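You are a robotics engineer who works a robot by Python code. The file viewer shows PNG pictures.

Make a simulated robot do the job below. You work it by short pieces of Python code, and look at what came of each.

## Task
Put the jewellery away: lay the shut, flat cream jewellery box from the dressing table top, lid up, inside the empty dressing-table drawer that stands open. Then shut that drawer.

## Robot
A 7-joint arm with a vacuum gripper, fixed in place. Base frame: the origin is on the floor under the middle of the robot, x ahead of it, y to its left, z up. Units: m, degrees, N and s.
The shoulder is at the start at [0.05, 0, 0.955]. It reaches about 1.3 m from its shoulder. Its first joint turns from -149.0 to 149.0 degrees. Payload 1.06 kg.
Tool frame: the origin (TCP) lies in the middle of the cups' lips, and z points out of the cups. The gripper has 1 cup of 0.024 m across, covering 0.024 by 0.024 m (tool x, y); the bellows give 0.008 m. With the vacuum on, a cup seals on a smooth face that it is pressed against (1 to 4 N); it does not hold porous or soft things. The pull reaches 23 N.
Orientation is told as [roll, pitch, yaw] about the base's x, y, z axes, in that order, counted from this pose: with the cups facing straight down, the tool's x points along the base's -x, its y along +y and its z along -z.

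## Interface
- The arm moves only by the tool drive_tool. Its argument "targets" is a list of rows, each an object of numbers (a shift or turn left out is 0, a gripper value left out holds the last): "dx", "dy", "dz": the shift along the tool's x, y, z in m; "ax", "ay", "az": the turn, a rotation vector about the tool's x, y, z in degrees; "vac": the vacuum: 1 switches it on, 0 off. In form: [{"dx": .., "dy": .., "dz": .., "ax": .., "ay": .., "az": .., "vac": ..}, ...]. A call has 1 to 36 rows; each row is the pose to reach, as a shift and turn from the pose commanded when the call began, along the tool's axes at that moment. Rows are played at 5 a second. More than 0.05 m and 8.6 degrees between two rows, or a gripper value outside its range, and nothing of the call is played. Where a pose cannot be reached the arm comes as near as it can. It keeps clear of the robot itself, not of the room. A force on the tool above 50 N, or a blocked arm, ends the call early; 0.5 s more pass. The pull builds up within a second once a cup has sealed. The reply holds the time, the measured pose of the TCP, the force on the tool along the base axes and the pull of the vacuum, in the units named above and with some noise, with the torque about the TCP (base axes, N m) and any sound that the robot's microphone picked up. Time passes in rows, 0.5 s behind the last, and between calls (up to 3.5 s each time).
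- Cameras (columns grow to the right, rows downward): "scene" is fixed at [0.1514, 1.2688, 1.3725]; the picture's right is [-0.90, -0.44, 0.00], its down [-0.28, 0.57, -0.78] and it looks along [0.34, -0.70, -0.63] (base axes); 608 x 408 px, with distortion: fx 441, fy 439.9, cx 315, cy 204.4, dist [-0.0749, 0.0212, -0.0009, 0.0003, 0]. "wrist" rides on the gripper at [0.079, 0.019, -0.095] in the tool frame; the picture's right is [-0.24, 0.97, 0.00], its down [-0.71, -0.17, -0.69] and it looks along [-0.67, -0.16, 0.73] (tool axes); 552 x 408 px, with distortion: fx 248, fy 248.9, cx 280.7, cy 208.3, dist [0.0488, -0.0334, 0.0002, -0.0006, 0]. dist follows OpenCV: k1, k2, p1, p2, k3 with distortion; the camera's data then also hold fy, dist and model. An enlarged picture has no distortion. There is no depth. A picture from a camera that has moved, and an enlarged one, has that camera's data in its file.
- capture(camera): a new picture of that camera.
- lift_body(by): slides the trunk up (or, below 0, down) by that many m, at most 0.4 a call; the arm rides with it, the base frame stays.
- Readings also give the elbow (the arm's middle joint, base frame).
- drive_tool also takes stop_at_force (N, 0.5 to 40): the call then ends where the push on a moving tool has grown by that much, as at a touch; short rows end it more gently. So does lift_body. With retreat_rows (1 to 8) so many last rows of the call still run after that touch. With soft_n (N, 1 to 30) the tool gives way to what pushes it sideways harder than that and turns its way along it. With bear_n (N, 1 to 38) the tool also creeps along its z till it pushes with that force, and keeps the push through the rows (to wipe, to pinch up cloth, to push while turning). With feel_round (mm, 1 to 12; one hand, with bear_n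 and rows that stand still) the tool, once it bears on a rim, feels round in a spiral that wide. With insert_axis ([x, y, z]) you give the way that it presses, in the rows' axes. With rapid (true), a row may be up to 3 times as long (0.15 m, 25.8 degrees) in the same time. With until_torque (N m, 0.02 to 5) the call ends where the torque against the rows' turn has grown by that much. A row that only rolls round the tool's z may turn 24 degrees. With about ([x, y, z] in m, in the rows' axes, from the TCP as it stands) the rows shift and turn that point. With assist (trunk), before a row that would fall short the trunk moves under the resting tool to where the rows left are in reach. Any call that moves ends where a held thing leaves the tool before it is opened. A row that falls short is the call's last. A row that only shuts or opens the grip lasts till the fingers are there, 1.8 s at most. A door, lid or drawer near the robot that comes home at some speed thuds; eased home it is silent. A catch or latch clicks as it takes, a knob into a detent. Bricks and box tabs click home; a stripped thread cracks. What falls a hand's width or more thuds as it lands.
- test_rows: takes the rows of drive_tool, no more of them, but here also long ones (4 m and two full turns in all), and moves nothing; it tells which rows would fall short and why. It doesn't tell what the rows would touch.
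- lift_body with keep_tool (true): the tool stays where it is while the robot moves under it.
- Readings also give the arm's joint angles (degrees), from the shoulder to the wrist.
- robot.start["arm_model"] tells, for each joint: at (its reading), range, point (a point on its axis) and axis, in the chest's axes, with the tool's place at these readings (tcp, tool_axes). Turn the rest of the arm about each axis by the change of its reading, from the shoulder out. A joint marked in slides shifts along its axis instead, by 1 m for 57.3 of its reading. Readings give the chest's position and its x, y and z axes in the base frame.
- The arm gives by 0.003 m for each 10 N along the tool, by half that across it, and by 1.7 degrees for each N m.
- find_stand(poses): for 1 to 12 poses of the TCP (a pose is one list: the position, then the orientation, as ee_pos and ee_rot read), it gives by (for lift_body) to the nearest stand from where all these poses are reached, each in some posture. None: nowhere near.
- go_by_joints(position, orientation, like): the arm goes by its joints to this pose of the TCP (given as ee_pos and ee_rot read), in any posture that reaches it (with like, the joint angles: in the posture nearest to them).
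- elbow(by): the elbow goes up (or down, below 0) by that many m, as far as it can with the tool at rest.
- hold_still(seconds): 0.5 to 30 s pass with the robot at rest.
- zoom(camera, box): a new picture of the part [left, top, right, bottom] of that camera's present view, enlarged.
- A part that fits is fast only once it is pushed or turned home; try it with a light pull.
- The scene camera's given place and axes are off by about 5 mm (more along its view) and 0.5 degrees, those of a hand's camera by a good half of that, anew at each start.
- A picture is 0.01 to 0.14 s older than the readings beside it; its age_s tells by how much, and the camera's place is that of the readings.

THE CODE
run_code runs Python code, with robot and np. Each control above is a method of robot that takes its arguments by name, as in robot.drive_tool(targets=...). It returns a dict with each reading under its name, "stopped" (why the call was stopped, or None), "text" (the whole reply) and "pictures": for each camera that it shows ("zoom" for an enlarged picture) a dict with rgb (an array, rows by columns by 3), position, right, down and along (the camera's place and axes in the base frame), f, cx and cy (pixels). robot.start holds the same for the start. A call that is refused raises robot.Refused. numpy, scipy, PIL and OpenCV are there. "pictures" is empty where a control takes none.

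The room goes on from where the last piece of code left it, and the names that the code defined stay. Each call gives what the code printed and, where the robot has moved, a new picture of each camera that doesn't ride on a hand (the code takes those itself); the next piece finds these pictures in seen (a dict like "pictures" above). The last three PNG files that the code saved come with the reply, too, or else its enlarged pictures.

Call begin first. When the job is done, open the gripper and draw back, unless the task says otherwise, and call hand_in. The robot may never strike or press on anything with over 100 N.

Request:
begin()

```text
The code runs in /workdir/runs/start0.
time: 0.0
ee_pos: [0.1971, 0.6484, 1.0473]
ee_rot: [0.0, 0.1, 0.0]
wrist_force: [0.2, -0.9, 0.2]
torque: [0.04, -0.02, -0.04]
pull: 0.1
joint angles: [-77.2, 113.1, 5.8, 8.2, 0.0, -113.1, 77.2]
elbow: [0.1747, 0.5598, 1.1961]
trunk travel left (down, up): [-0.45, 0.26]
chest position: [-0.0001, -0.0007, 0.9545]
chest axes: [[1.0, 0.0, 0.0001], [0.0, 1.0, -0.0002], [-0.0001, 0.0002, 1.0]]
at 0 s; pictures: scene
```

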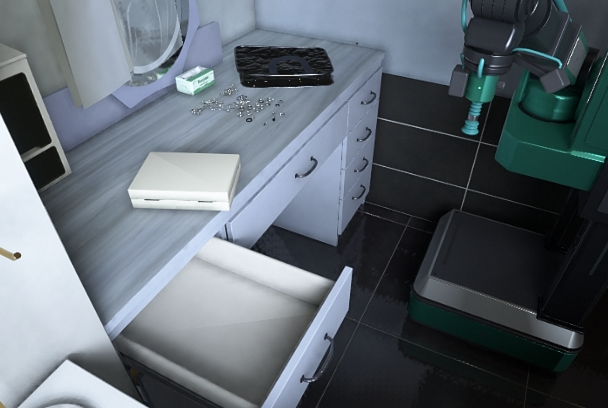

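```python
import numpy as np, cv2
from PIL import Image
print(robot.start.keys())
for k,v in robot.start.items():
    if k!='pictures': print(k, v)
for k,v in robot.start['pictures'].items():
    print(k, {a:b for a,b in v.items() if a!='rgb'})
r=robot.capture(camera='wrist')
print(r['text'])
p=r['pictures']['wrist']; print({a:b for a,b in p.items() if a!='rgb'})
Image.fromarray(p['rgb']).save('w0.png')
s=robot.start['pictures']['scene']
Image.fromarray(s['rgb']).resize((1216,816),Image.LANCZOS).save('s0.png')
```

```text
dict_keys(['stopped', 'text', 'time', 'ee_pos', 'ee_rot', 'wrist_force', 'torque', 'pull', 'joint angles', 'elbow', 'trunk travel left (down, up)', 'chest position', 'chest axes', 'pictures', 'arm_model'])
stopped None
text time: 0.0
ee_pos: [0.1971, 0.6484, 1.0473]
ee_rot: [0.0, 0.1, 0.0]
wrist_force: [0.2, -0.9, 0.2]
torque: [0.04, -0.02, -0.04]
pull: 0.1
joint angles: [-77.2, 113.1, 5.8, 8.2, 0.0, -113.1, 77.2]
elbow: [0.1747, 0.5598, 1.1961]
trunk travel left (down, up): [-0.45, 0.26]
chest position: [-0.0001, -0.0007, 0.9545]
chest axes: [[1.0, 0.0, 0.0001], [0.0, 1.0, -0.0002], [-0.0001, 0.0002, 1.0]]
time 0.0
ee_pos [0.1971, 0.6484, 1.0473]
ee_rot [0.0, 0.1, 0.0]
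wrist_force [0.2, -0.9, 0.2]
torque [0.04, -0.02, -0.04]
pull 0.1
joint angles [-77.2, 113.1, 5.8, 8.2, 0.0, -113.1, 77.2]
elbow [0.1747, 0.5598, 1.1961]
trunk travel left (down, up) [-0.45, 0.26]
chest position [-0.0001, -0.0007, 0.9545]
chest axes [[1.0, 0.0, 0.0001], [0.0, 1.0, -0.0002], [-0.0001, 0.0002, 1.0]]
arm_model {'at': [-77.17, 113.15, 5.78, 8.17, 0.0, -113.14, 77.17], 'range': [[-147.0, 147.0], [38.0, 138.0], [0.0, 18.0], [0.0, 18.0], [-164.0, 164.0], [-115.0, 115.0], [-172.0, 172.0]], 'point': [[0.05, -0.0001, -0.1299], [0.0501, -0.0002, 0.0001], [0.1442, 0.4131, 0.1813], [0.1774, 0.5589, 0.2453], [0.1774, 0.5589, 0.2453], [0.1978, 0.6485, 0.2846], [0.1978, 0.6486, 0.2196]], 'axis': [[-0.0001, 0.0002, -1.0], [0.975, -0.2221, -0.0001], [0.2042, 0.8965, 0.3932], [0.2042, 0.8965, 0.3932], [0.2042, 0.8965, 0.3932], [0.975, -0.2221, -0.0001], [0.0, 0.0002, -1.0]], 'slides': [False, False, True, True, False, False, False], 'tcp': [0.1978, 0.6486, 0.0916], 'tool_axes': [[-1.0, 0.0, 0.0], [0.0, 1.0, 0.0002], [0.0, 0.0002, -1.0]]}
scene {'position': array([0.1514, 1.2688, 1.3725]), 'right': array([-0.9   , -0.4359,  0.    ]), 'down': array([-0.2753,  0.5684, -0.7753]), 'along': array([ 0.338 , -0.6977, -0.6316]), 'f': 441.0, 'cx': 315.0, 'cy': 204.4, 'fy': 439.9, 'dist': array([-0.0749,  0.0212, -0.0009,  0.0003,  0.    ]), 'model': 'radial', 'age_s': 0.089}
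wrist {'position': array([0.1164, 0.6678, 1.1399]), 'right': array([2.371e-01, 9.715e-01, 3.000e-04]), 'down': array([ 0.7072, -0.1729,  0.6855]), 'along': array([ 0.6661, -0.1624, -0.728 ]), 'f': 248.0, 'cx': 280.7, 'cy': 208.3, 'fy': 248.9, 'dist': array([ 0.0488, -0.0334,  0.0002, -0.0006,  0.    ]), 'model': 'radial', 'age_s': 0.023}
taken
{'position': array([0.1164, 0.6678, 1.1399]), 'right': array([2.371e-01, 9.715e-01, 3.000e-04]), 'down': array([ 0.7072, -0.1729,  0.6855]), 'along': array([ 0.6661, -0.1624, -0.728 ]), 'f': 248.0, 'cx': 280.7, 'cy': 208.3, 'fy': 248.9, 'dist': array([ 0.0488, -0.0334,  0.0002, -0.0006,  0.    ]), 'model': 'radial', 'age_s': 0.023}
at 0 s; pictures: w0.png, s0.png
```

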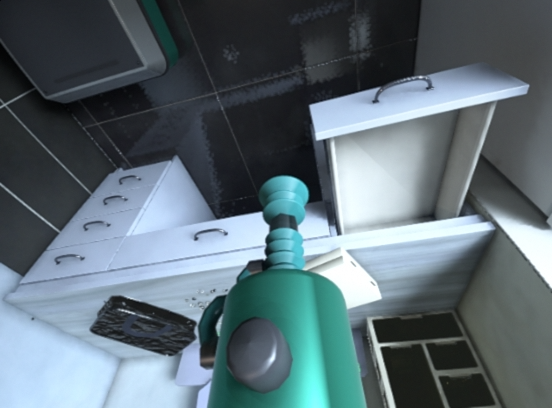

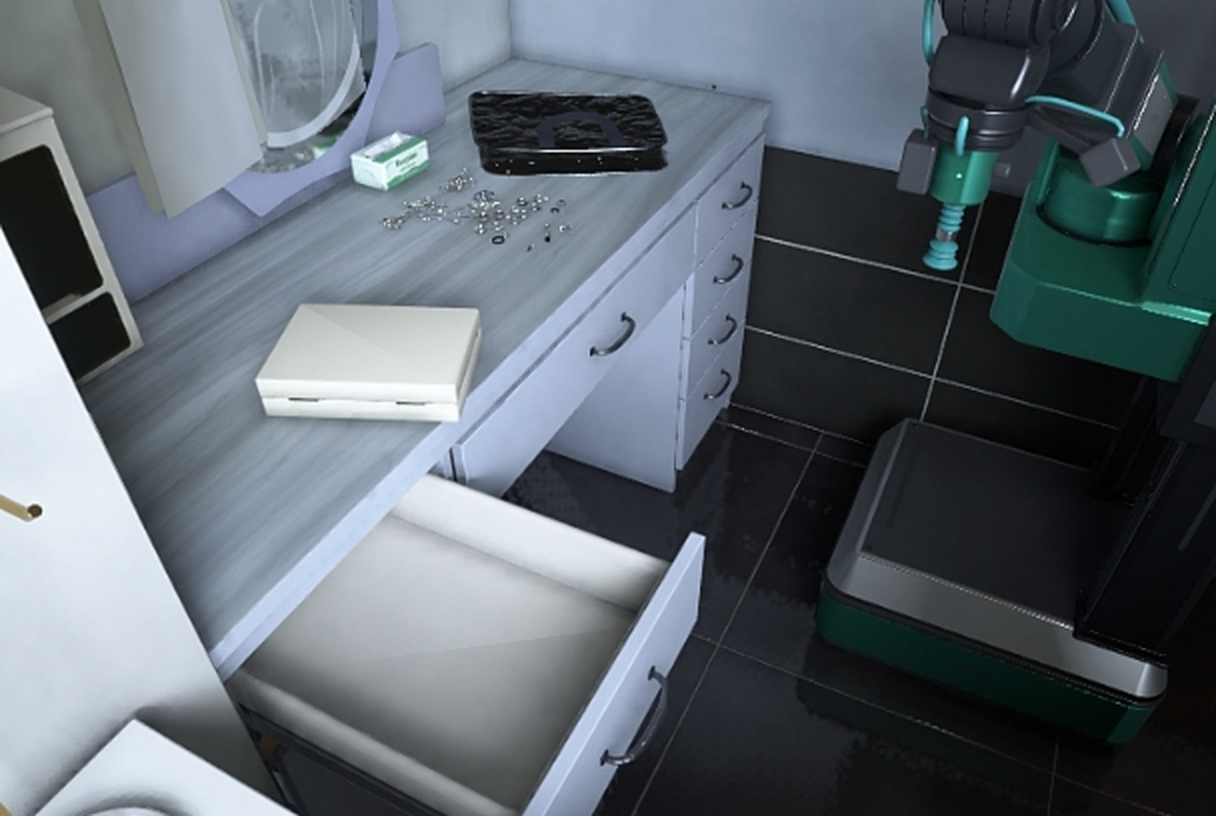

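```python
z=robot.zoom(camera='scene', box=[110,130,260,230])
print({a:b for a,b in z['pictures']['zoom'].items() if a!='rgb'}, z['pictures']['zoom']['rgb'].shape)
zb=z['pictures']['zoom']
Image.fromarray(zb['rgb']).save('z1.png')
z=robot.zoom(camera='wrist', box=[280,220,400,320]); zw=z['pictures']['zoom']
Image.fromarray(zw['rgb']).save('z2.png')
Image.fromarray(p['rgb']).resize((1104,816),Image.LANCZOS).save('w0.png')
w0=p; s0=s
```

```text
{'position': array([0.1514, 1.2688, 1.3725]), 'right': array([-0.9   , -0.4359,  0.    ]), 'down': array([-0.2753,  0.5684, -0.7753]), 'along': array([ 0.338 , -0.6977, -0.6316]), 'f': 1745.4, 'cx': 825.7, 'cy': 302.9, 'age_s': 0.089} (410, 608, 3)
at 0 s; pictures: z1.png, z2.png, w0.png
```

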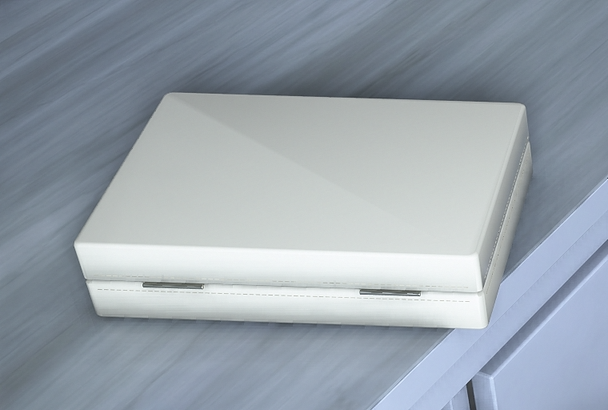

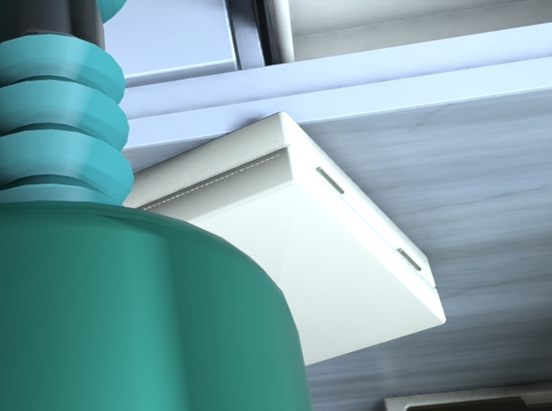

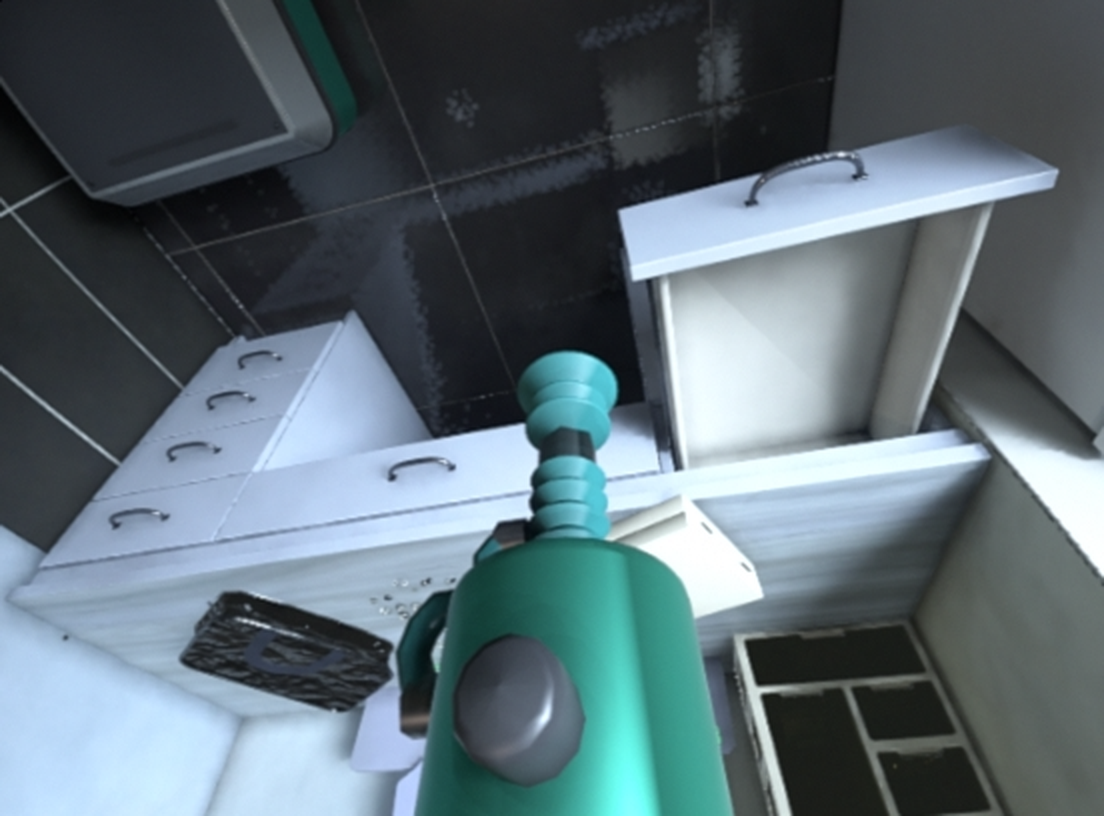

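```python
from scipy.spatial.transform import Rotation as Rot
def ray(p,u,v):
    K=np.array([[p['f'],0,p['cx']],[0,p.get('fy',p['f']),p['cy']],[0,0,1.]])
    d=p.get('dist',None)
    xy=cv2.undistortPoints(np.array([[[u,v]]],float),K,None if d is None else np.array(d,float))[0,0]
    r=xy[0]*np.array(p['right'])+xy[1]*np.array(p['down'])+np.array(p['along'])
    return np.array(p['position']),r/np.linalg.norm(r)
def proj(p,X):
    X=np.atleast_2d(X)-np.array(p['position'])
    c=np.stack([X@p['right'],X@p['down'],X@p['along']],1)
    K=np.array([[p['f'],0,p['cx']],[0,p.get('fy',p['f']),p['cy']],[0,0,1.]])
    d=p.get('dist',np.zeros(5))
    return cv2.projectPoints(c.astype(float),np.zeros(3),np.zeros(3),K,np.array(d,float))[0][:,0]
def tri(*obs):
    A=np.zeros((3,3));b=np.zeros(3);rs=[]
    for p,u,v in obs:
        o,r=ray(p,u,v);M=np.eye(3)-np.outer(r,r);A+=M;b+=M@o;rs.append((o,M))
    X=np.linalg.solve(A,b)
    return X.round(4),[round(float(np.linalg.norm(M@(X-o))),4) for o,M in rs]
def onz(p,u,v,z):
    o,r=ray(p,u,v);return (o+r*(z-o[2])/r[2]).round(4)
print('box top near-front corner',tri((zb,478,255),(zw,294,181)))
print('box top near-back corner',tri((zb,75,243),(zw,446,321)))
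print('box bottom near-front corner',tri((zb,486,328),(zw,282,112)))
print('drawer front top corner (-y, outer)',tri((s0,705/2,536/2),(w0,632/2,281/2)), tri((s0,692/2,533/2),(w0,632/2,281/2)))
print('handle a',tri((s0,653/2,673/2),(w0,751/2,203/2)))
print('handle b',tri((s0,606/2,759/2),(w0,862/2,176/2)))
print('table corner far',tri((s0,770/2,102/2),(w0,8/2,599/2)))
print('table corner near',tri((s0,210/2,655/2),(w0,990/2,457/2)))
```

```text
box top near-front corner (array([0.6322, 0.6937, 0.8081]), [0.0037, 0.0037])
box top near-back corner (array([0.8268, 0.7818, 0.8087]), [0.0063, 0.0063])
box bottom near-front corner (array([0.6329, 0.6956, 0.7592]), [0.0037, 0.0037])
drawer front top corner (-y, outer) (array([0.3545, 0.6794, 0.7034]), [0.004, 0.004]) (array([0.3649, 0.6783, 0.6958]), [0.0016, 0.0016])
handle a (array([0.348 , 0.8076, 0.6274]), [0.0022, 0.0022])
handle b (array([0.3474, 0.91  , 0.6288]), [0.0023, 0.0023])
table corner far (array([ 0.6464, -0.3777,  0.7589]), [0.0033, 0.0033])
table corner near (array([0.6488, 1.0388, 0.7572]), [0.0044, 0.0044])
at 0 s; pictures: none, as the robot has not moved
```

```python
for zz in (0.805,0.81):
    C=np.array([onz(zb,u,v,zz) for u,v in [(478,255),(75,243),(168,92),(526,104)]])
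    print(C, [np.linalg.norm(C[i]-C[(i+1)%4]).round(4) for i in range(4)], C.mean(0))
    print([np.degrees(np.arctan2(*(C[(i+1)%4]-C[i])[[1,0]])).round(1) for i in range(4)])
z=robot.zoom(camera='scene', box=[90,210,380,408]); zd=z['pictures']['zoom']
Image.fromarray(zd['rgb']).resize((zd['rgb'].shape[1]*2,zd['rgb'].shape[0]*2),Image.LANCZOS).save('z1.png')
z=robot.zoom(camera='wrist', box=[290,50,540,260]); zwd=z['pictures']['zoom']
Image.fromarray(zwd['rgb']).resize((zwd['rgb'].shape[1]*2,zwd['rgb'].shape[0]*2),Image.LANCZOS).save('z2.png')
for pose in ([0.76,0.67,0.81,0,0,0],[0.76,0.67,0.95,0,0,0],[0.52,0.86,0.62,0,0,0],[0.3,0.75,0.65,0,-90,0],[0.63,0.75,0.65,0,-90,0],[0.63,0.75,0.65,0,90,0]):
    print(pose, robot.find_stand(poses=[pose])['text'])
```

```text
[[0.6394 0.6863 0.805 ]
 [0.8404 0.7719 0.805 ]
 [0.9009 0.6336 0.805 ]
 [0.6987 0.5505 0.805 ]] [np.float64(0.2185), np.float64(0.151), np.float64(0.2186), np.float64(0.1482)] [0.76985  0.660575 0.805   ]
[np.float64(23.1), np.float64(-66.4), np.float64(-157.7), np.float64(113.6)]
[[0.6351 0.6914 0.81  ]
 [0.8343 0.7763 0.81  ]
 [0.8943 0.6392 0.81  ]
 [0.6939 0.5568 0.81  ]] [np.float64(0.2165), np.float64(0.1497), np.float64(0.2167), np.float64(0.1469)] [0.7644   0.665925 0.81    ]
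[np.float64(23.1), np.float64(-66.4), np.float64(-157.6), np.float64(113.6)]
[0.76, 0.67, 0.81, 0, 0, 0] by: 0.0
[0.76, 0.67, 0.95, 0, 0, 0] by: 0.1
[0.52, 0.86, 0.62, 0, 0, 0] by: -0.1
[0.3, 0.75, 0.65, 0, -90, 0] by: 0.0
[0.63, 0.75, 0.65, 0, -90, 0] by: -0.1
[0.63, 0.75, 0.65, 0, 90, 0] by: None
at 0 s; pictures: scene, z1.png, z2.png
```

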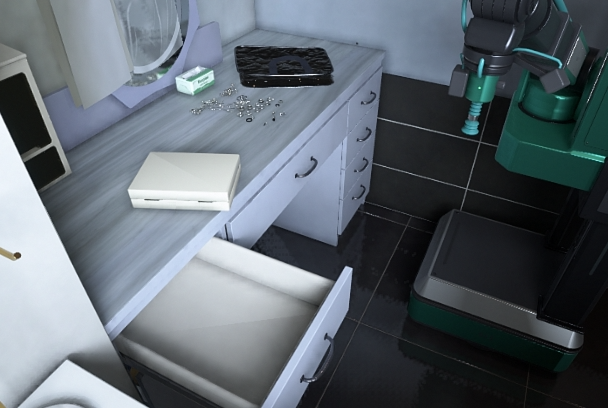

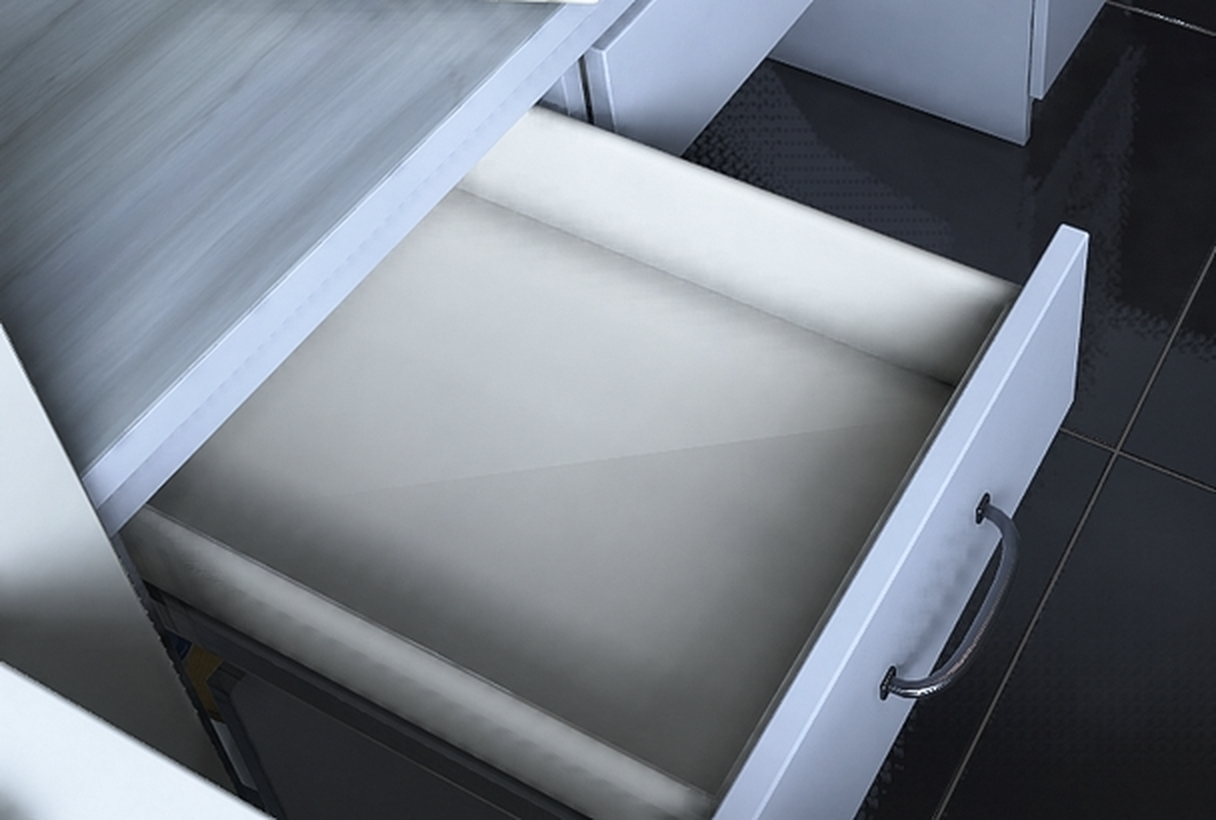

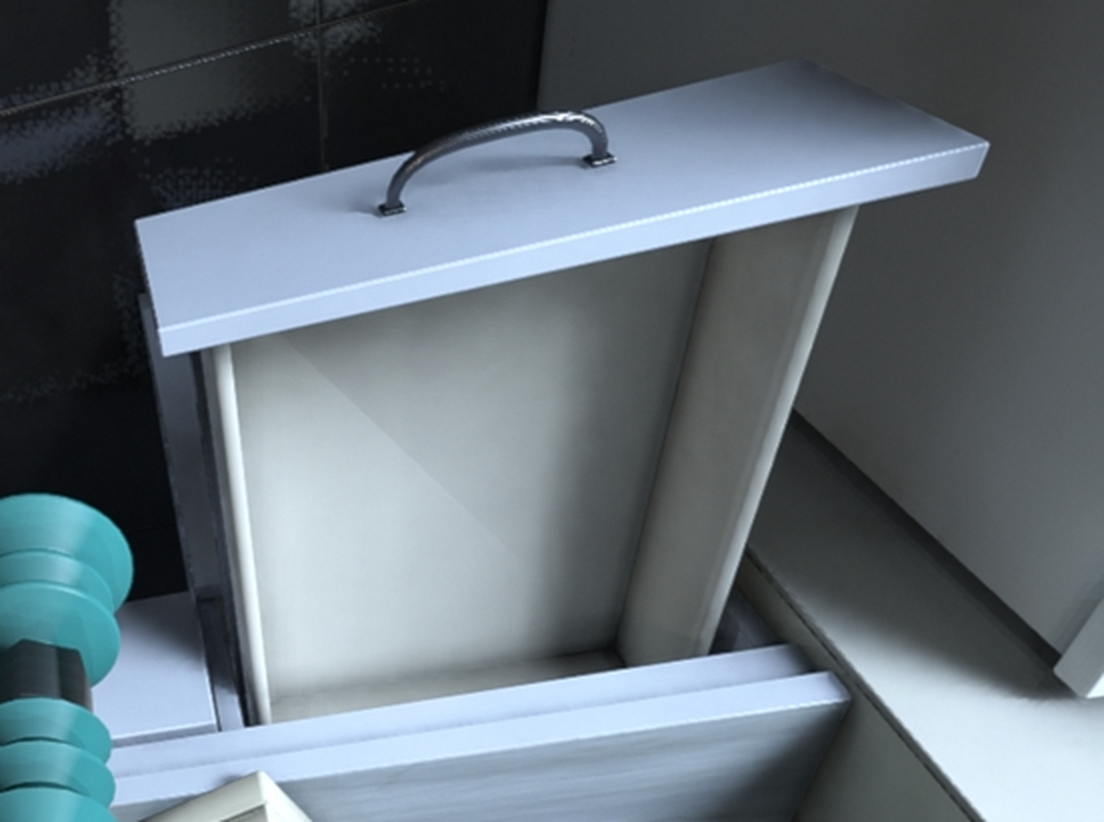

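```python
def h(p,u,v): return (p,(u+0.5)/2-0.5,(v+0.5)/2-0.5)
print('front top -y outer',tri(h(zd,1088,234),h(zwd,159,329)))
print('front top -y inner',tri(h(zd,1062,225),h(zwd,164,356)))
print('front bottom -y outer',tri(h(zd,1074,400),h(zwd,135,221)))
print('handle a',tri(h(zd,983,508),h(zwd,391,209)))
print('handle b',tri(h(zd,888,682),h(zwd,599,160)))
def plane(o1,o2):
    o,r1=ray(*o1);_,r2=ray(*o2);n=np.cross(r1,r2);n/=np.linalg.norm(n);return n,n@o
def line(a1,a2,b1,b2,xs=(0.4,0.6),ax=0):
    n1,d1=plane(a1,a2);n2,d2=plane(b1,b2)
    e=np.eye(3)[ax]
    return [np.linalg.solve(np.array([n1,n2,e]),[d1,d2,x]).round(4) for x in xs]
print('-y wall top',line(h(zd,535,106),h(zd,1020,287),h(zwd,222,350),h(zwd,263,720)))
print('+y wall top',line(h(zd,140,510),h(zd,712,805),h(zwd,850,210),h(zwd,705,650)))
print('table front top edge',line(h(zd,80,476),h(zd,560,5),h(zwd,848,700),h(zwd,300,805),xs=(0.7,1.0),ax=1))
for zz in (0.57,0.58,0.59,0.6,0.61):
    print(zz,'floor -y',onz(*h(zd,458,188),zz),onz(*h(zd,950,385),zz),'floor +y',onz(*h(zwd,713,242),zz),onz(*h(zwd,617,648),zz))
print('front top +y',onz(*h(zwd,989,143),0.70),onz(*h(zwd,977,176),0.70))
```

```text
front top -y outer (array([0.3504, 0.6788, 0.6964]), [0.0026, 0.0026])
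front top -y inner (array([0.365 , 0.6791, 0.6968]), [0.0024, 0.0024])
front bottom -y outer (array([0.3508, 0.6785, 0.5584]), [0.0027, 0.0027])
handle a (array([0.3492, 0.8075, 0.6267]), [0.0028, 0.0028])
handle b (array([0.3493, 0.9086, 0.6271]), [0.0032, 0.0032])
-y wall top [array([0.4   , 0.7098, 0.6774]), array([0.6   , 0.7092, 0.6787])]
+y wall top [array([0.4   , 1.0065, 0.6722]), array([0.6   , 1.0059, 0.6739])]
table front top edge [array([0.6352, 0.7   , 0.7836]), array([0.6719, 1.    , 0.7401])]
0.57 floor -y [0.7633 0.7038 0.57  ] [0.4176 0.7066 0.57  ] floor +y [0.4363 1.0081 0.57  ] [0.7848 1.0103 0.57  ]
0.58 floor -y [0.7557 0.7108 0.58  ] [0.4142 0.7136 0.58  ] floor +y [0.4307 1.0021 0.58  ] [0.7731 1.0043 0.58  ]
0.59 floor -y [0.7481 0.7179 0.59  ] [0.4109 0.7206 0.59  ] floor +y [0.4251 0.9961 0.59  ] [0.7614 0.9983 0.59  ]
0.6 floor -y [0.7404 0.7249 0.6   ] [0.4076 0.7276 0.6   ] floor +y [0.4195 0.9901 0.6   ] [0.7496 0.9922 0.6   ]
0.61 floor -y [0.7328 0.7319 0.61  ] [0.4043 0.7346 0.61  ] floor +y [0.4139 0.9842 0.61  ] [0.7379 0.9862 0.61  ]
front top +y [0.3452 1.0346 0.7   ] [0.3593 1.0352 0.7   ]
at 0 s; pictures: none, as the robot has not moved
```

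```python
R0=np.diag([-1.,1,-1])
def Rof(rpy): return Rot.from_euler('xyz',rpy,degrees=True).as_matrix()@R0
st={'r':robot.start}
def rows_to(pos,rpy,step=0.02,astep=4,ease=True,frm=None):
    r=st['r']
    p0,Ra=(np.array(r['ee_pos']),Rof(r['ee_rot'])) if frm is None else (np.array(frm[0]),Rof(frm[1]))
    d=Ra.T@(np.array(pos)-p0)
    rv=np.zeros(3) if rpy is None else Rot.from_matrix(Ra.T@Rof(rpy)).as_rotvec(degrees=True)
    n=max(np.linalg.norm(d)/step,np.linalg.norm(rv)/astep,1)
    n=int(min(36,np.ceil(n*(1.5 if ease else 1))))
    t=np.arange(1,n+1)/n
    if ease: t=t*t*(3-2*t)
    return [dict(dx=float(d[0]*s),dy=float(d[1]*s),dz=float(d[2]*s),ax=float(rv[0]*s),ay=float(rv[1]*s),az=float(rv[2]*s)) for s in t]
def show(r):
    st['r']=r
    print({k:r.get(k) for k in ('stopped','time','ee_pos','ee_rot','wrist_force','torque','pull','joint angles','chest position')})
    known=('time','ee_pos','ee_rot','wrist_force','torque','pull','joint angles','elbow','trunk travel','chest')
    ex=[l for l in r['text'].split('\n') if not l.startswith(known)]
    if ex: print('  >>',ex)
    return r
def move(pos,rpy,step=0.03,astep=5,ease=True,frm=None,**kw):
    return show(robot.drive_tool(targets=rows_to(pos,rpy,step,astep,ease,frm),**kw))
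def cap(cam,name=None,k=2):
    p=robot.capture(camera=cam)['pictures'][cam]
    if name: Image.fromarray(p['rgb']).resize((p['rgb'].shape[1]*k,p['rgb'].shape[0]*k),Image.LANCZOS).save(name)
    return p
def zm(cam,box,name=None,k=2):
    p=robot.zoom(camera=cam,box=box)['pictures']['zoom']
    if name: Image.fromarray(p['rgb']).resize((p['rgb'].shape[1]*k,p['rgb'].shape[0]*k),Image.LANCZOS).save(name)
    return p
print(robot.test_rows(targets=rows_to([0.58,0.60,1.03],[0,0,0],0.03))['text'])
```

```text
every row is in reach
at 0 s; pictures: scene
```

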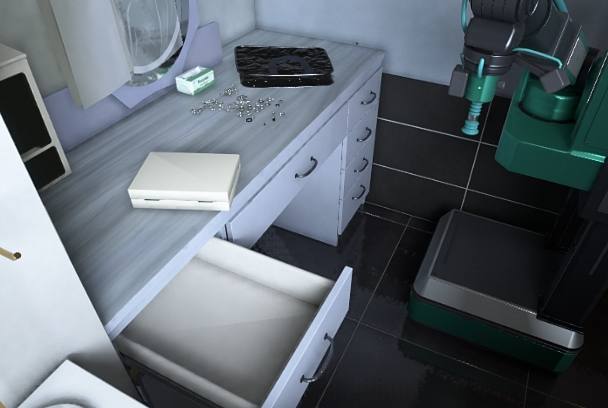

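```python
move([0.58,0.48,1.02],[0,0,0])
w1=cap('wrist','w1.png')
```

```text
{'stopped': None, 'time': 4.6, 'ee_pos': [0.5792, 0.48, 1.0187], 'ee_rot': [0.0, 0.1, 0.0], 'wrist_force': [-0.4, 0.5, 0.0], 'torque': [0.0, -0.01, 0.02], 'pull': 0.1, 'joint angles': [-42.2, 109.8, 7.0, 9.1, 0.0, -109.8, 42.2], 'chest position': [0.0, -0.0008, 0.9545]}
  >> ["joints allow a turn about the tool's z of: [130.0, -210.0]"]
at 5 s; pictures: scene, w1.png
```

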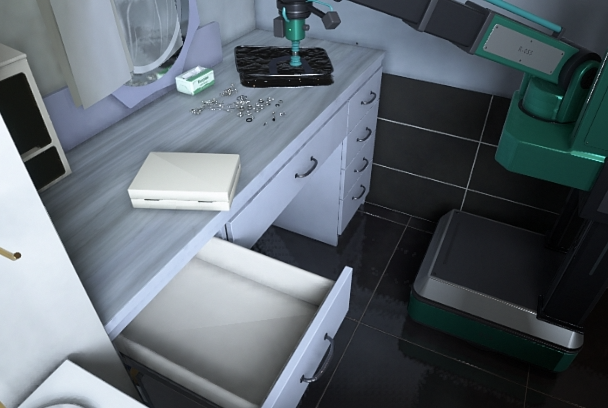

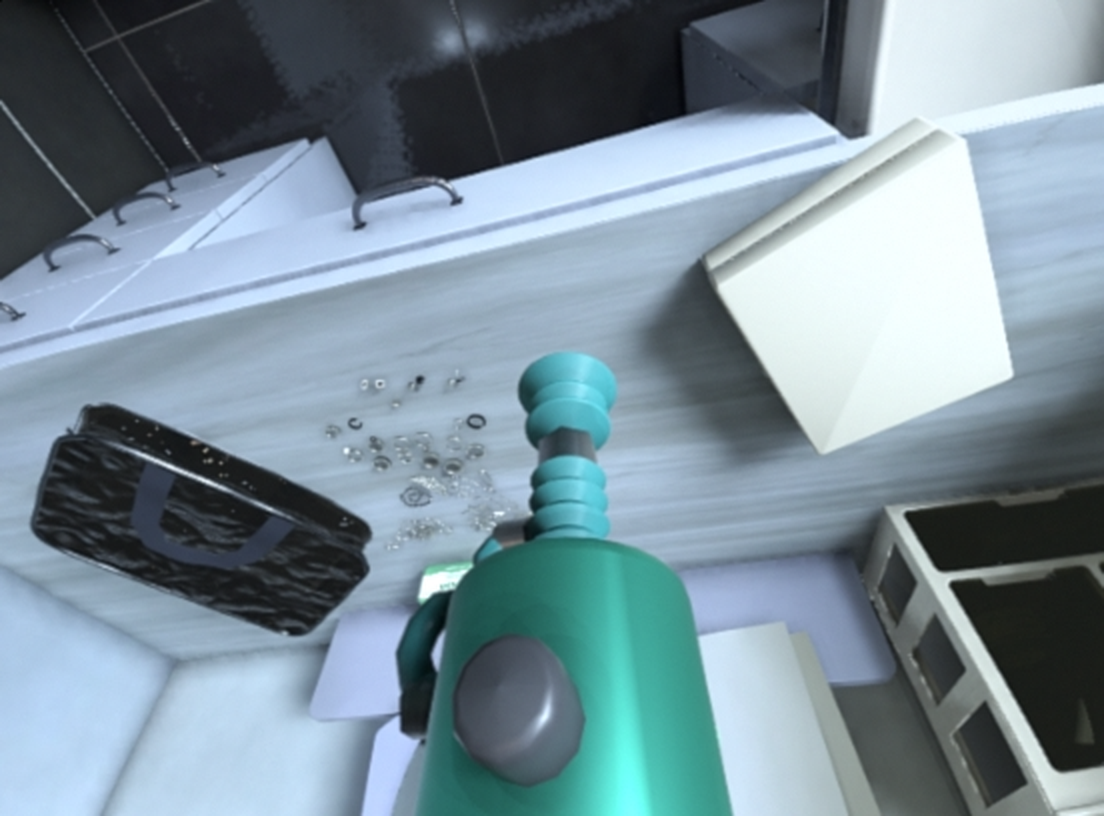

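```python
z1=zm('wrist',[340,45,520,240],'z1.png')
print(z1['rgb'].shape)
print(tri((zb,478,255),h(w1,966,140)))
print(tri((zb,75,243),h(w1,1014,375)))
print(tri((zb,168,92),h(w1,824,455)))
print(tri((zb,526,104),h(w1,716,288)))
print('wing',tri(h(s0,168,217),h(w1,784,623)))
print('organizer',tri(h(s0,142,345),h(w1,886,506)))
```

```text
(411, 552, 3)
(array([0.6287, 0.6954, 0.813 ]), [0.003, 0.003])
(array([0.821 , 0.7823, 0.8123]), [0.0067, 0.0067])
(array([0.8782, 0.6496, 0.8149]), [0.0058, 0.0058])
(array([0.6869, 0.5619, 0.8127]), [0.0032, 0.0032])
wing (array([1.1242, 0.6161, 0.8568]), [0.0092, 0.0092])
organizer (array([1.0534, 0.754 , 0.7653]), [0.0093, 0.0093])
at 5 s; pictures: z1.png
```

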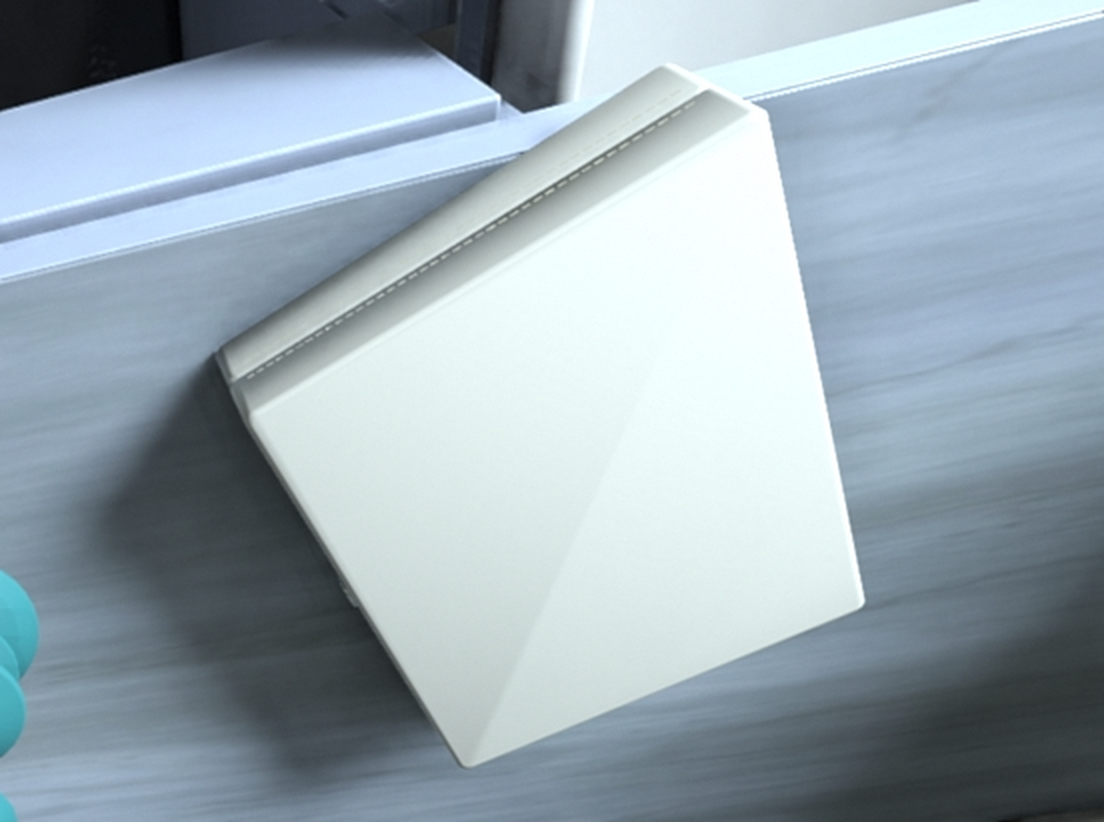

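```python
move([0.72,0.45,0.96],[0,0,50])
w2=cap('wrist','w2.png')
```

```text
{'stopped': None, 'time': 8.1, 'ee_pos': [0.7215, 0.4513, 0.9597], 'ee_rot': [-0.2, 0.0, 49.7], 'wrist_force': [-0.3, -0.3, 0.2], 'torque': [0.01, 0.01, -0.03], 'pull': 0.1, 'joint angles': [-33.9, 103.8, 9.1, 11.1, -0.1, -103.8, -15.9], 'chest position': [0.0, -0.0008, 0.9545]}
  >> ["joints allow a turn about the tool's z of: [180.0, -150.0]"]
at 8 s; pictures: scene, w2.png
```

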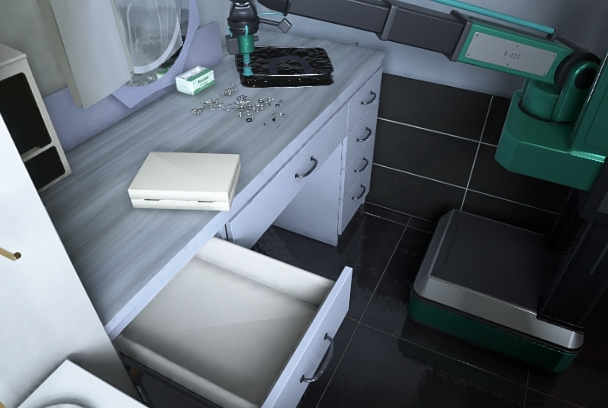

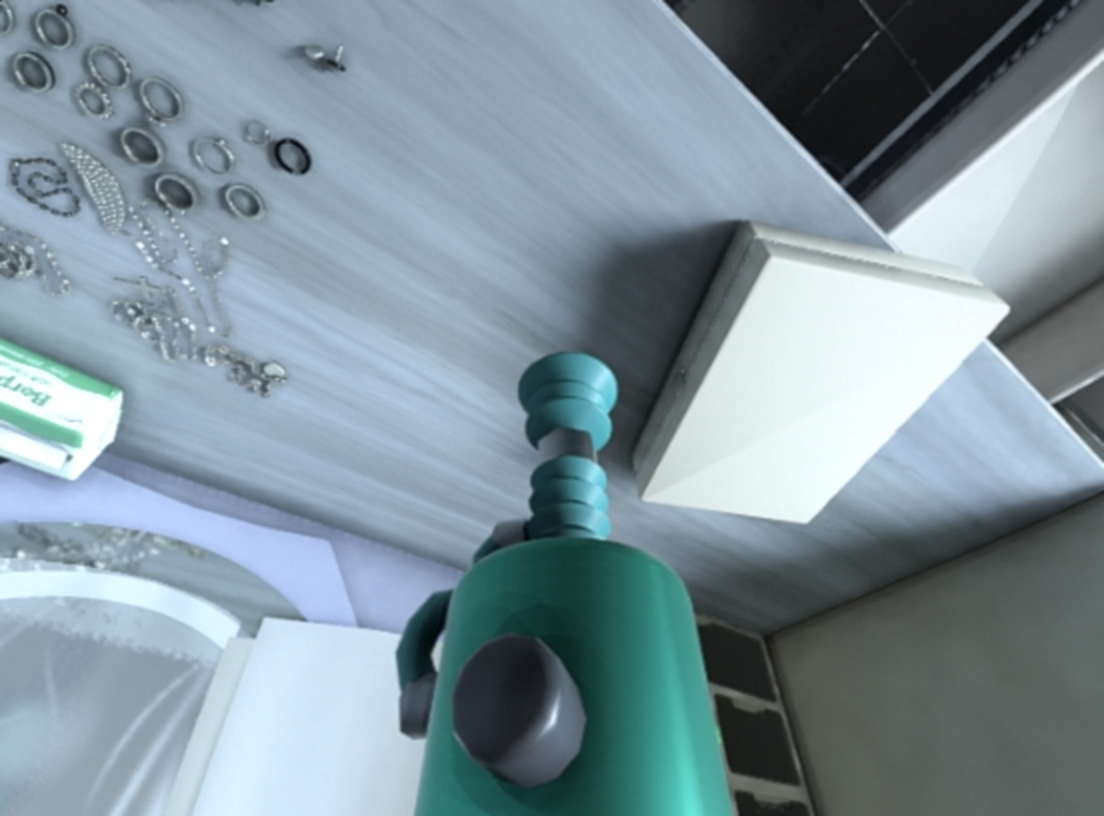

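```python
z2=zm('wrist',[305,100,515,270],'z2.png')
z2c=zm('wrist',[315,160,375,215],'z2c.png',1)
print(tri(h(w2,1010,309),h(w1,966,140),(zw,294,181)))
print(tri(h(w2,807,523),h(w1,1014,375),(zw,446,321)))
print(tri(h(w2,641,499),h(w1,824,455)))
print(tri(h(w2,770,255),h(w1,716,288)))
for w,pts in ((w1,[(966,140),(1014,375),(824,455),(716,288)]),(w2,[(1010,309),(807,523),(641,499),(770,255)])):
    C=np.array([onz(*h(w,u,v),0.807) for u,v in pts]);print(C,[np.linalg.norm(C[i]-C[(i+1)%4]).round(4) for i in range(4)], C.mean(0))
    print([np.degrees(np.arctan2(*(C[(i+1)%4]-C[i])[[1,0]])).round(1) for i in range(4)])
```

```text
(array([0.6277, 0.6956, 0.8073]), [0.0006, 0.0015, 0.0009])
(array([0.821 , 0.7839, 0.8045]), [0.001, 0.0015, 0.0006])
(array([0.888 , 0.6546, 0.7986]), [0.0008, 0.0008])
(array([0.6871, 0.5618, 0.8052]), [0.0008, 0.0008])
[[0.6281 0.6976 0.807 ]
 [0.8169 0.7821 0.807 ]
 [0.8787 0.6511 0.807 ]
 [0.6867 0.562  0.807 ]] [np.float64(0.2068), np.float64(0.1448), np.float64(0.2117), np.float64(0.1477)] [0.7526 0.6732 0.807 ]
[np.float64(24.1), np.float64(-64.7), np.float64(-155.1), np.float64(113.4)]
[[0.6279 0.695  0.807 ]
 [0.8205 0.7802 0.807 ]
 [0.8794 0.6455 0.807 ]
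 [0.6863 0.5599 0.807 ]] [np.float64(0.2106), np.float64(0.147), np.float64(0.2112), np.float64(0.1472)] [0.753525 0.67015  0.807   ]
[np.float64(23.9), np.float64(-66.4), np.float64(-156.1), np.float64(113.4)]
at 8 s; pictures: z2.png, z2c.png
```

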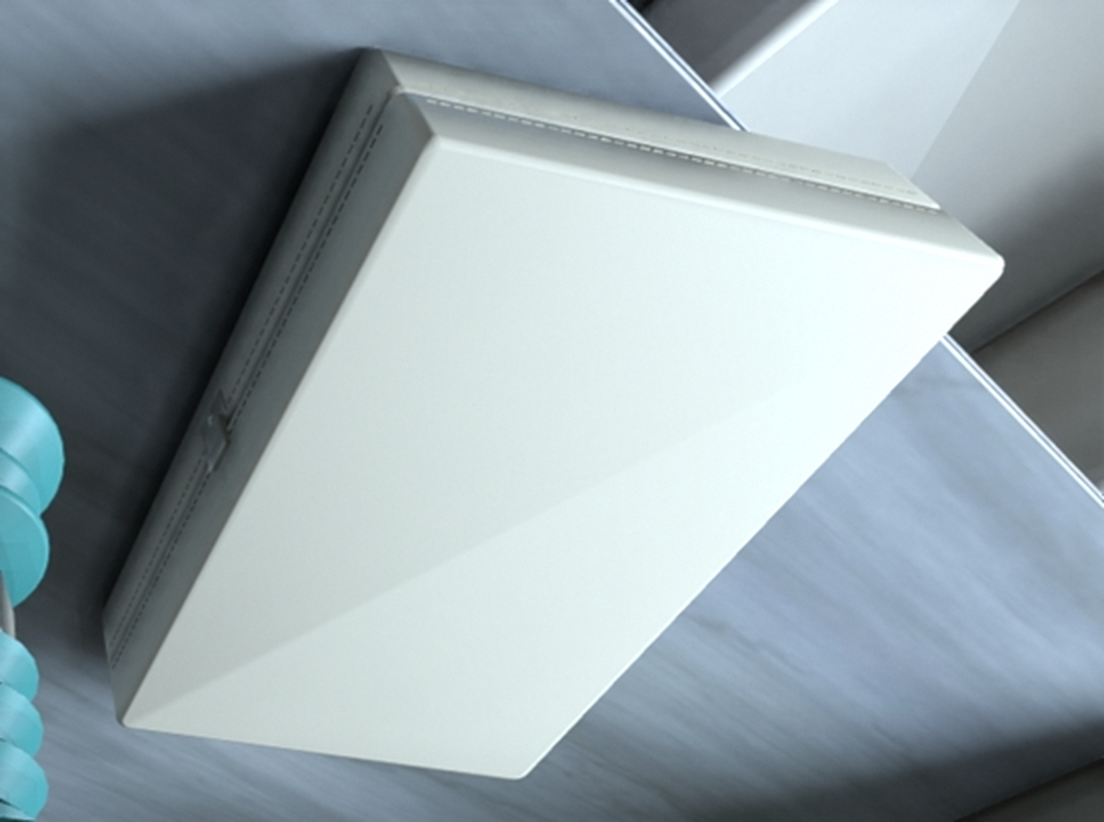

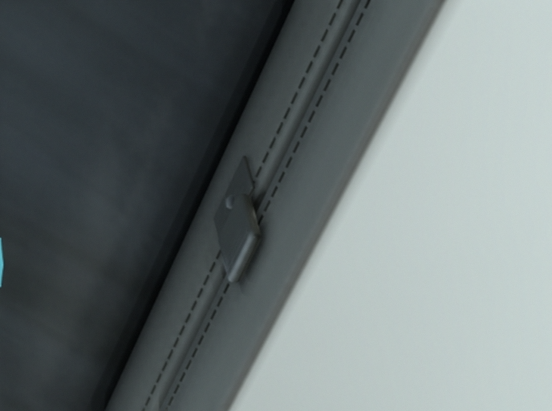

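```python
move([0.755,0.671,0.90],[0,0,0])
w3=cap('wrist','w3.png')
print(proj(w3,[0.755,0.671,0.806])*2)
```

```text
{'stopped': None, 'time': 11.4, 'ee_pos': [0.754, 0.6702, 0.901], 'ee_rot': [0.0, 0.1, 0.0], 'wrist_force': [0.6, 0.3, 0.1], 'torque': [-0.01, 0.01, -0.02], 'pull': 0.0, 'joint angles': [-43.6, 98.2, 13.4, 15.3, 0.0, -98.3, 43.5], 'chest position': [0.0, -0.0007, 0.9545]}
  >> ["joints allow a turn about the tool's z of: [120.0, -210.0]"]
[[564.34085736 240.39988677]]
at 11 s; pictures: scene, w3.png
```

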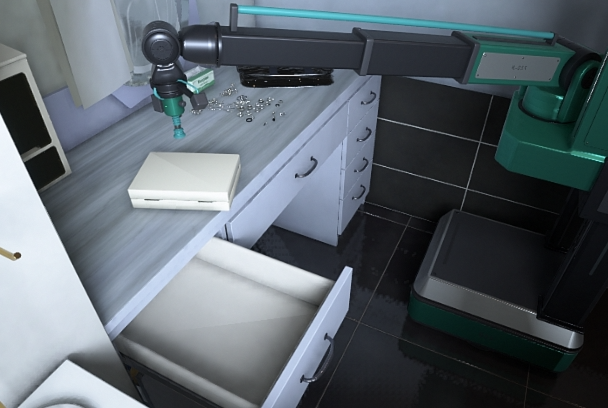

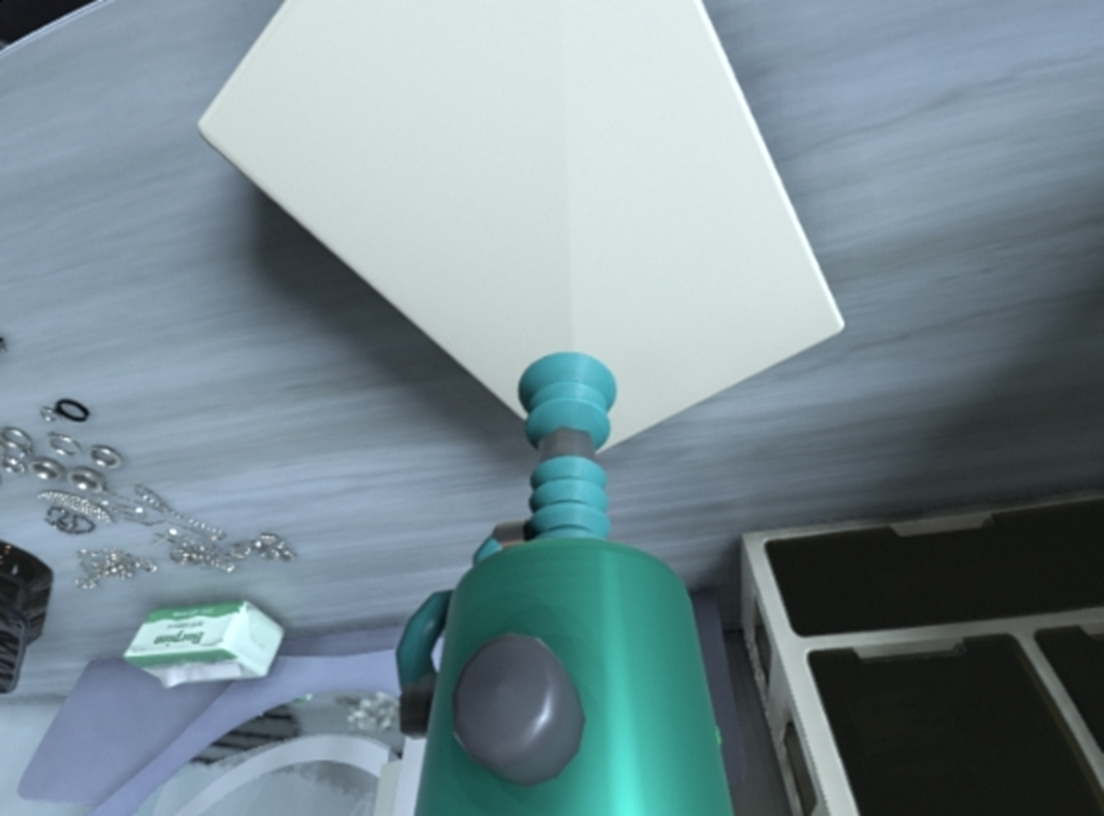

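```python
for zz in (0.803,0.807):
    a=onz(*h(w3,197,125),zz);b=onz(*h(w3,846,326),zz);print(a,b,(a+b)/2,np.linalg.norm(a-b))
print(tri(h(w3,197,125),h(w2,770,255),h(w1,716,288)),tri(h(w3,846,326),h(w2,807,523),h(w1,1014,375)))
print(proj(w3,st['r']['ee_pos'])*2)
print(proj(seen['scene'],st['r']['ee_pos']))
zt=zm('scene',[130,60,230,160],'zt.png',1); print(proj(zt,st['r']['ee_pos']))
```

```text
[0.6887 0.5585 0.803 ] [0.8242 0.7842 0.803 ] [0.75645 0.67135 0.803  ] 0.26325033713178797
[0.6884 0.5612 0.807 ] [0.8211 0.7822 0.807 ] [0.75475 0.6717  0.807  ] 0.25777953758977845
(array([0.6874, 0.5613, 0.8061]), [0.0012, 0.0011, 0.001]) (array([0.822 , 0.7844, 0.8041]), [0.0015, 0.0004, 0.0018])
[[561.10311136 399.84032636]]
[[181.12614528 137.63243519]]
[[311.81113736 318.58280205]]
at 11 s; pictures: zt.png
```

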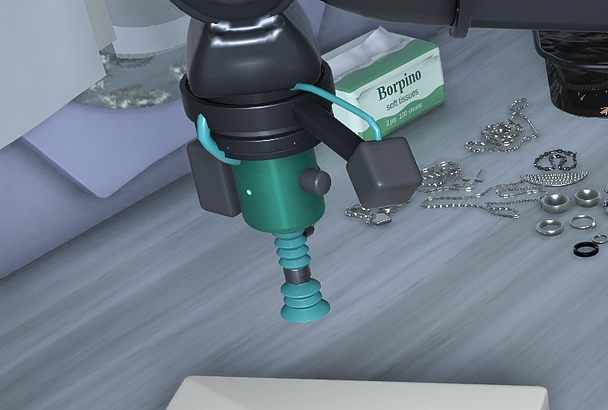

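```python
move([0.7555,0.672,0.822],[0,0,0],step=0.015)
show(robot.hold_still(seconds=1))
move([0.7555,0.672,0.795],[0,0,0],step=0.0015,ease=False,stop_at_force=2.5)
show(robot.hold_still(seconds=1))
w4=cap('wrist','w4.png')
```

```text
{'stopped': None, 'time': 13.3, 'ee_pos': [0.7561, 0.6717, 0.8245], 'ee_rot': [0.0, 0.1, 0.1], 'wrist_force': [0.1, 0.5, 0.8], 'torque': [-0.05, 0.02, 0.06], 'pull': 0.0, 'joint angles': [-43.6, 93.6, 13.3, 15.2, 0.0, -93.7, 43.4], 'chest position': [0.0, -0.0007, 0.9545]}
  >> ["joints allow a turn about the tool's z of: [120.0, -210.0]"]
{'stopped': None, 'time': 14.3, 'ee_pos': [0.7561, 0.6716, 0.8246], 'ee_rot': [0.0, 0.1, 0.1], 'wrist_force': [0.5, -0.1, -0.3], 'torque': [0.0, 0.0, 0.02], 'pull': 0.1, 'joint angles': [-43.6, 93.6, 13.3, 15.2, 0.0, -93.7, 43.4], 'chest position': [0.0, -0.0007, 0.9545]}
  >> ['mean force: [-0.01, 0.0, -0.18]']
{'stopped': "stopped in row 13: the force on the tool changed by as much as was asked; the commanded pose now lies on the row's line, as far along as the tool got", 'time': 17.4, 'ee_pos': [0.7553, 0.6725, 0.8079], 'ee_rot': [0.0, -0.4, 0.2], 'wrist_force': [-0.5, 0.0, 2.3], 'torque': [-0.02, -0.01, -0.01], 'pull': 0.0, 'joint angles': [-43.7, 92.7, 13.2, 15.1, -0.2, -92.3, 43.5], 'chest position': [-0.0001, -0.0009, 0.9545]}
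  >> ["joints allow a turn about the tool's z of: [120.0, -210.0]", "stopped in row 13: the force on the tool changed by as much as was asked; the commanded pose now lies on the row's line, as far along as the tool got"]
{'stopped': None, 'time': 18.4, 'ee_pos': [0.7553, 0.6725, 0.8079], 'ee_rot': [0.1, -0.4, 0.2], 'wrist_force': [-0.2, -1.3, 2.1], 'torque': [0.01, -0.01, 0.04], 'pull': 0.1, 'joint angles': [-43.6, 92.7, 13.2, 15.1, -0.2, -92.3, 43.5], 'chest position': [-0.0001, -0.0009, 0.9545]}
  >> ['mean force: [-0.3, -0.7, 1.79]']
at 18 s; pictures: scene, w4.png
```

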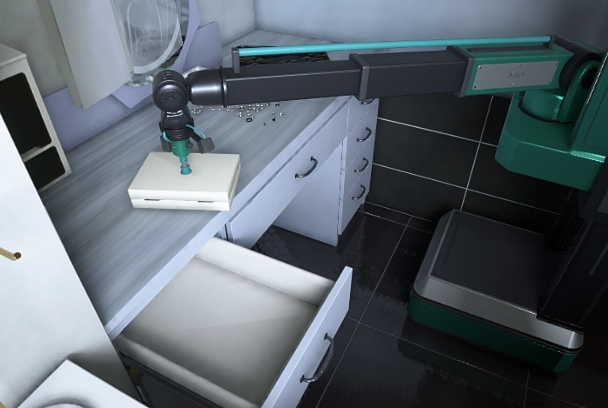

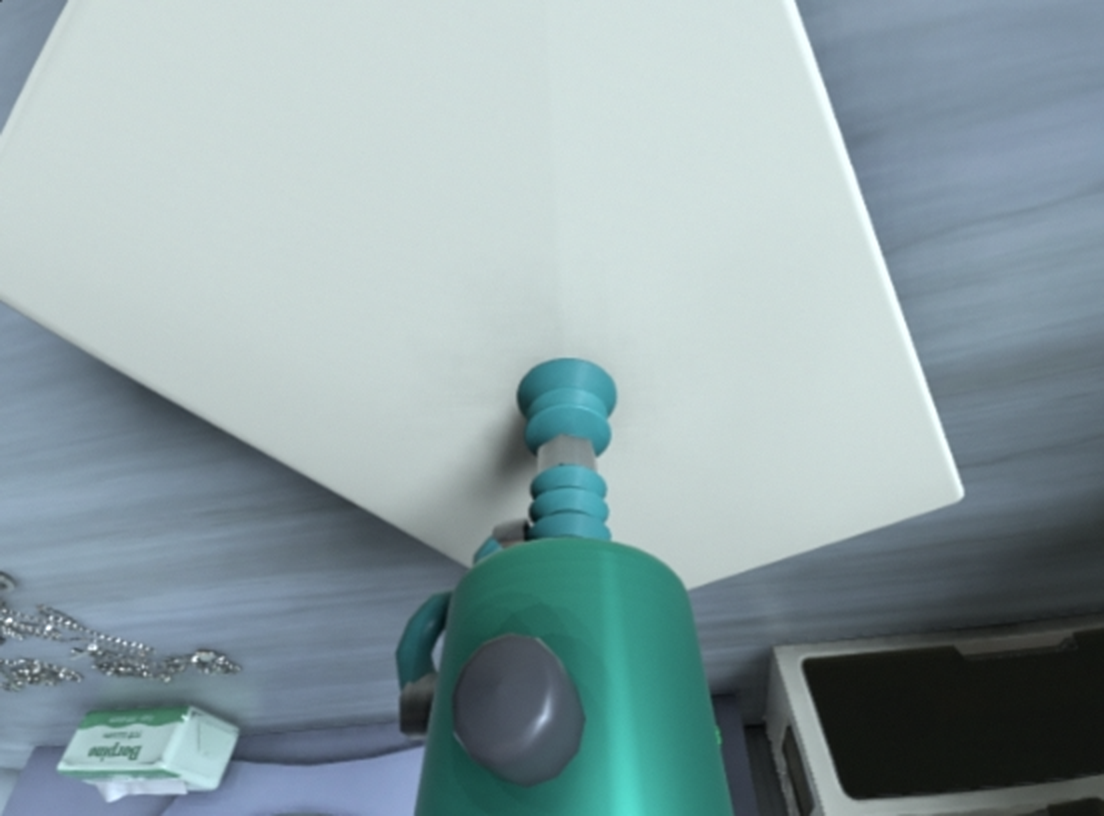

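```python
show(robot.drive_tool(targets=[dict(dz=0.001,vac=1)]*6))
show(robot.hold_still(seconds=1))
```

```text
{'stopped': None, 'time': 19.7, 'ee_pos': [0.7553, 0.6725, 0.8074], 'ee_rot': [0.1, -0.4, 0.2], 'wrist_force': [0.8, -0.4, 1.9], 'torque': [0.02, 0.0, 0.01], 'pull': 22.7, 'joint angles': [-43.7, 92.7, 13.2, 15.1, -0.1, -92.3, 43.5], 'chest position': [-0.0001, -0.0009, 0.9545]}
  >> ['mean force: [0.63, -0.07, 1.62]', "joints allow a turn about the tool's z of: [120.0, -210.0]"]
{'stopped': None, 'time': 20.7, 'ee_pos': [0.7553, 0.6725, 0.8075], 'ee_rot': [0.1, -0.4, 0.2], 'wrist_force': [0.1, -0.1, 1.3], 'torque': [0.0, -0.02, -0.01], 'pull': 23.5, 'joint angles': [-43.7, 92.7, 13.2, 15.1, -0.1, -92.3, 43.5], 'chest position': [-0.0001, -0.0009, 0.9545]}
  >> ['mean force: [0.55, 0.05, 1.71]']
at 21 s; pictures: scene
```

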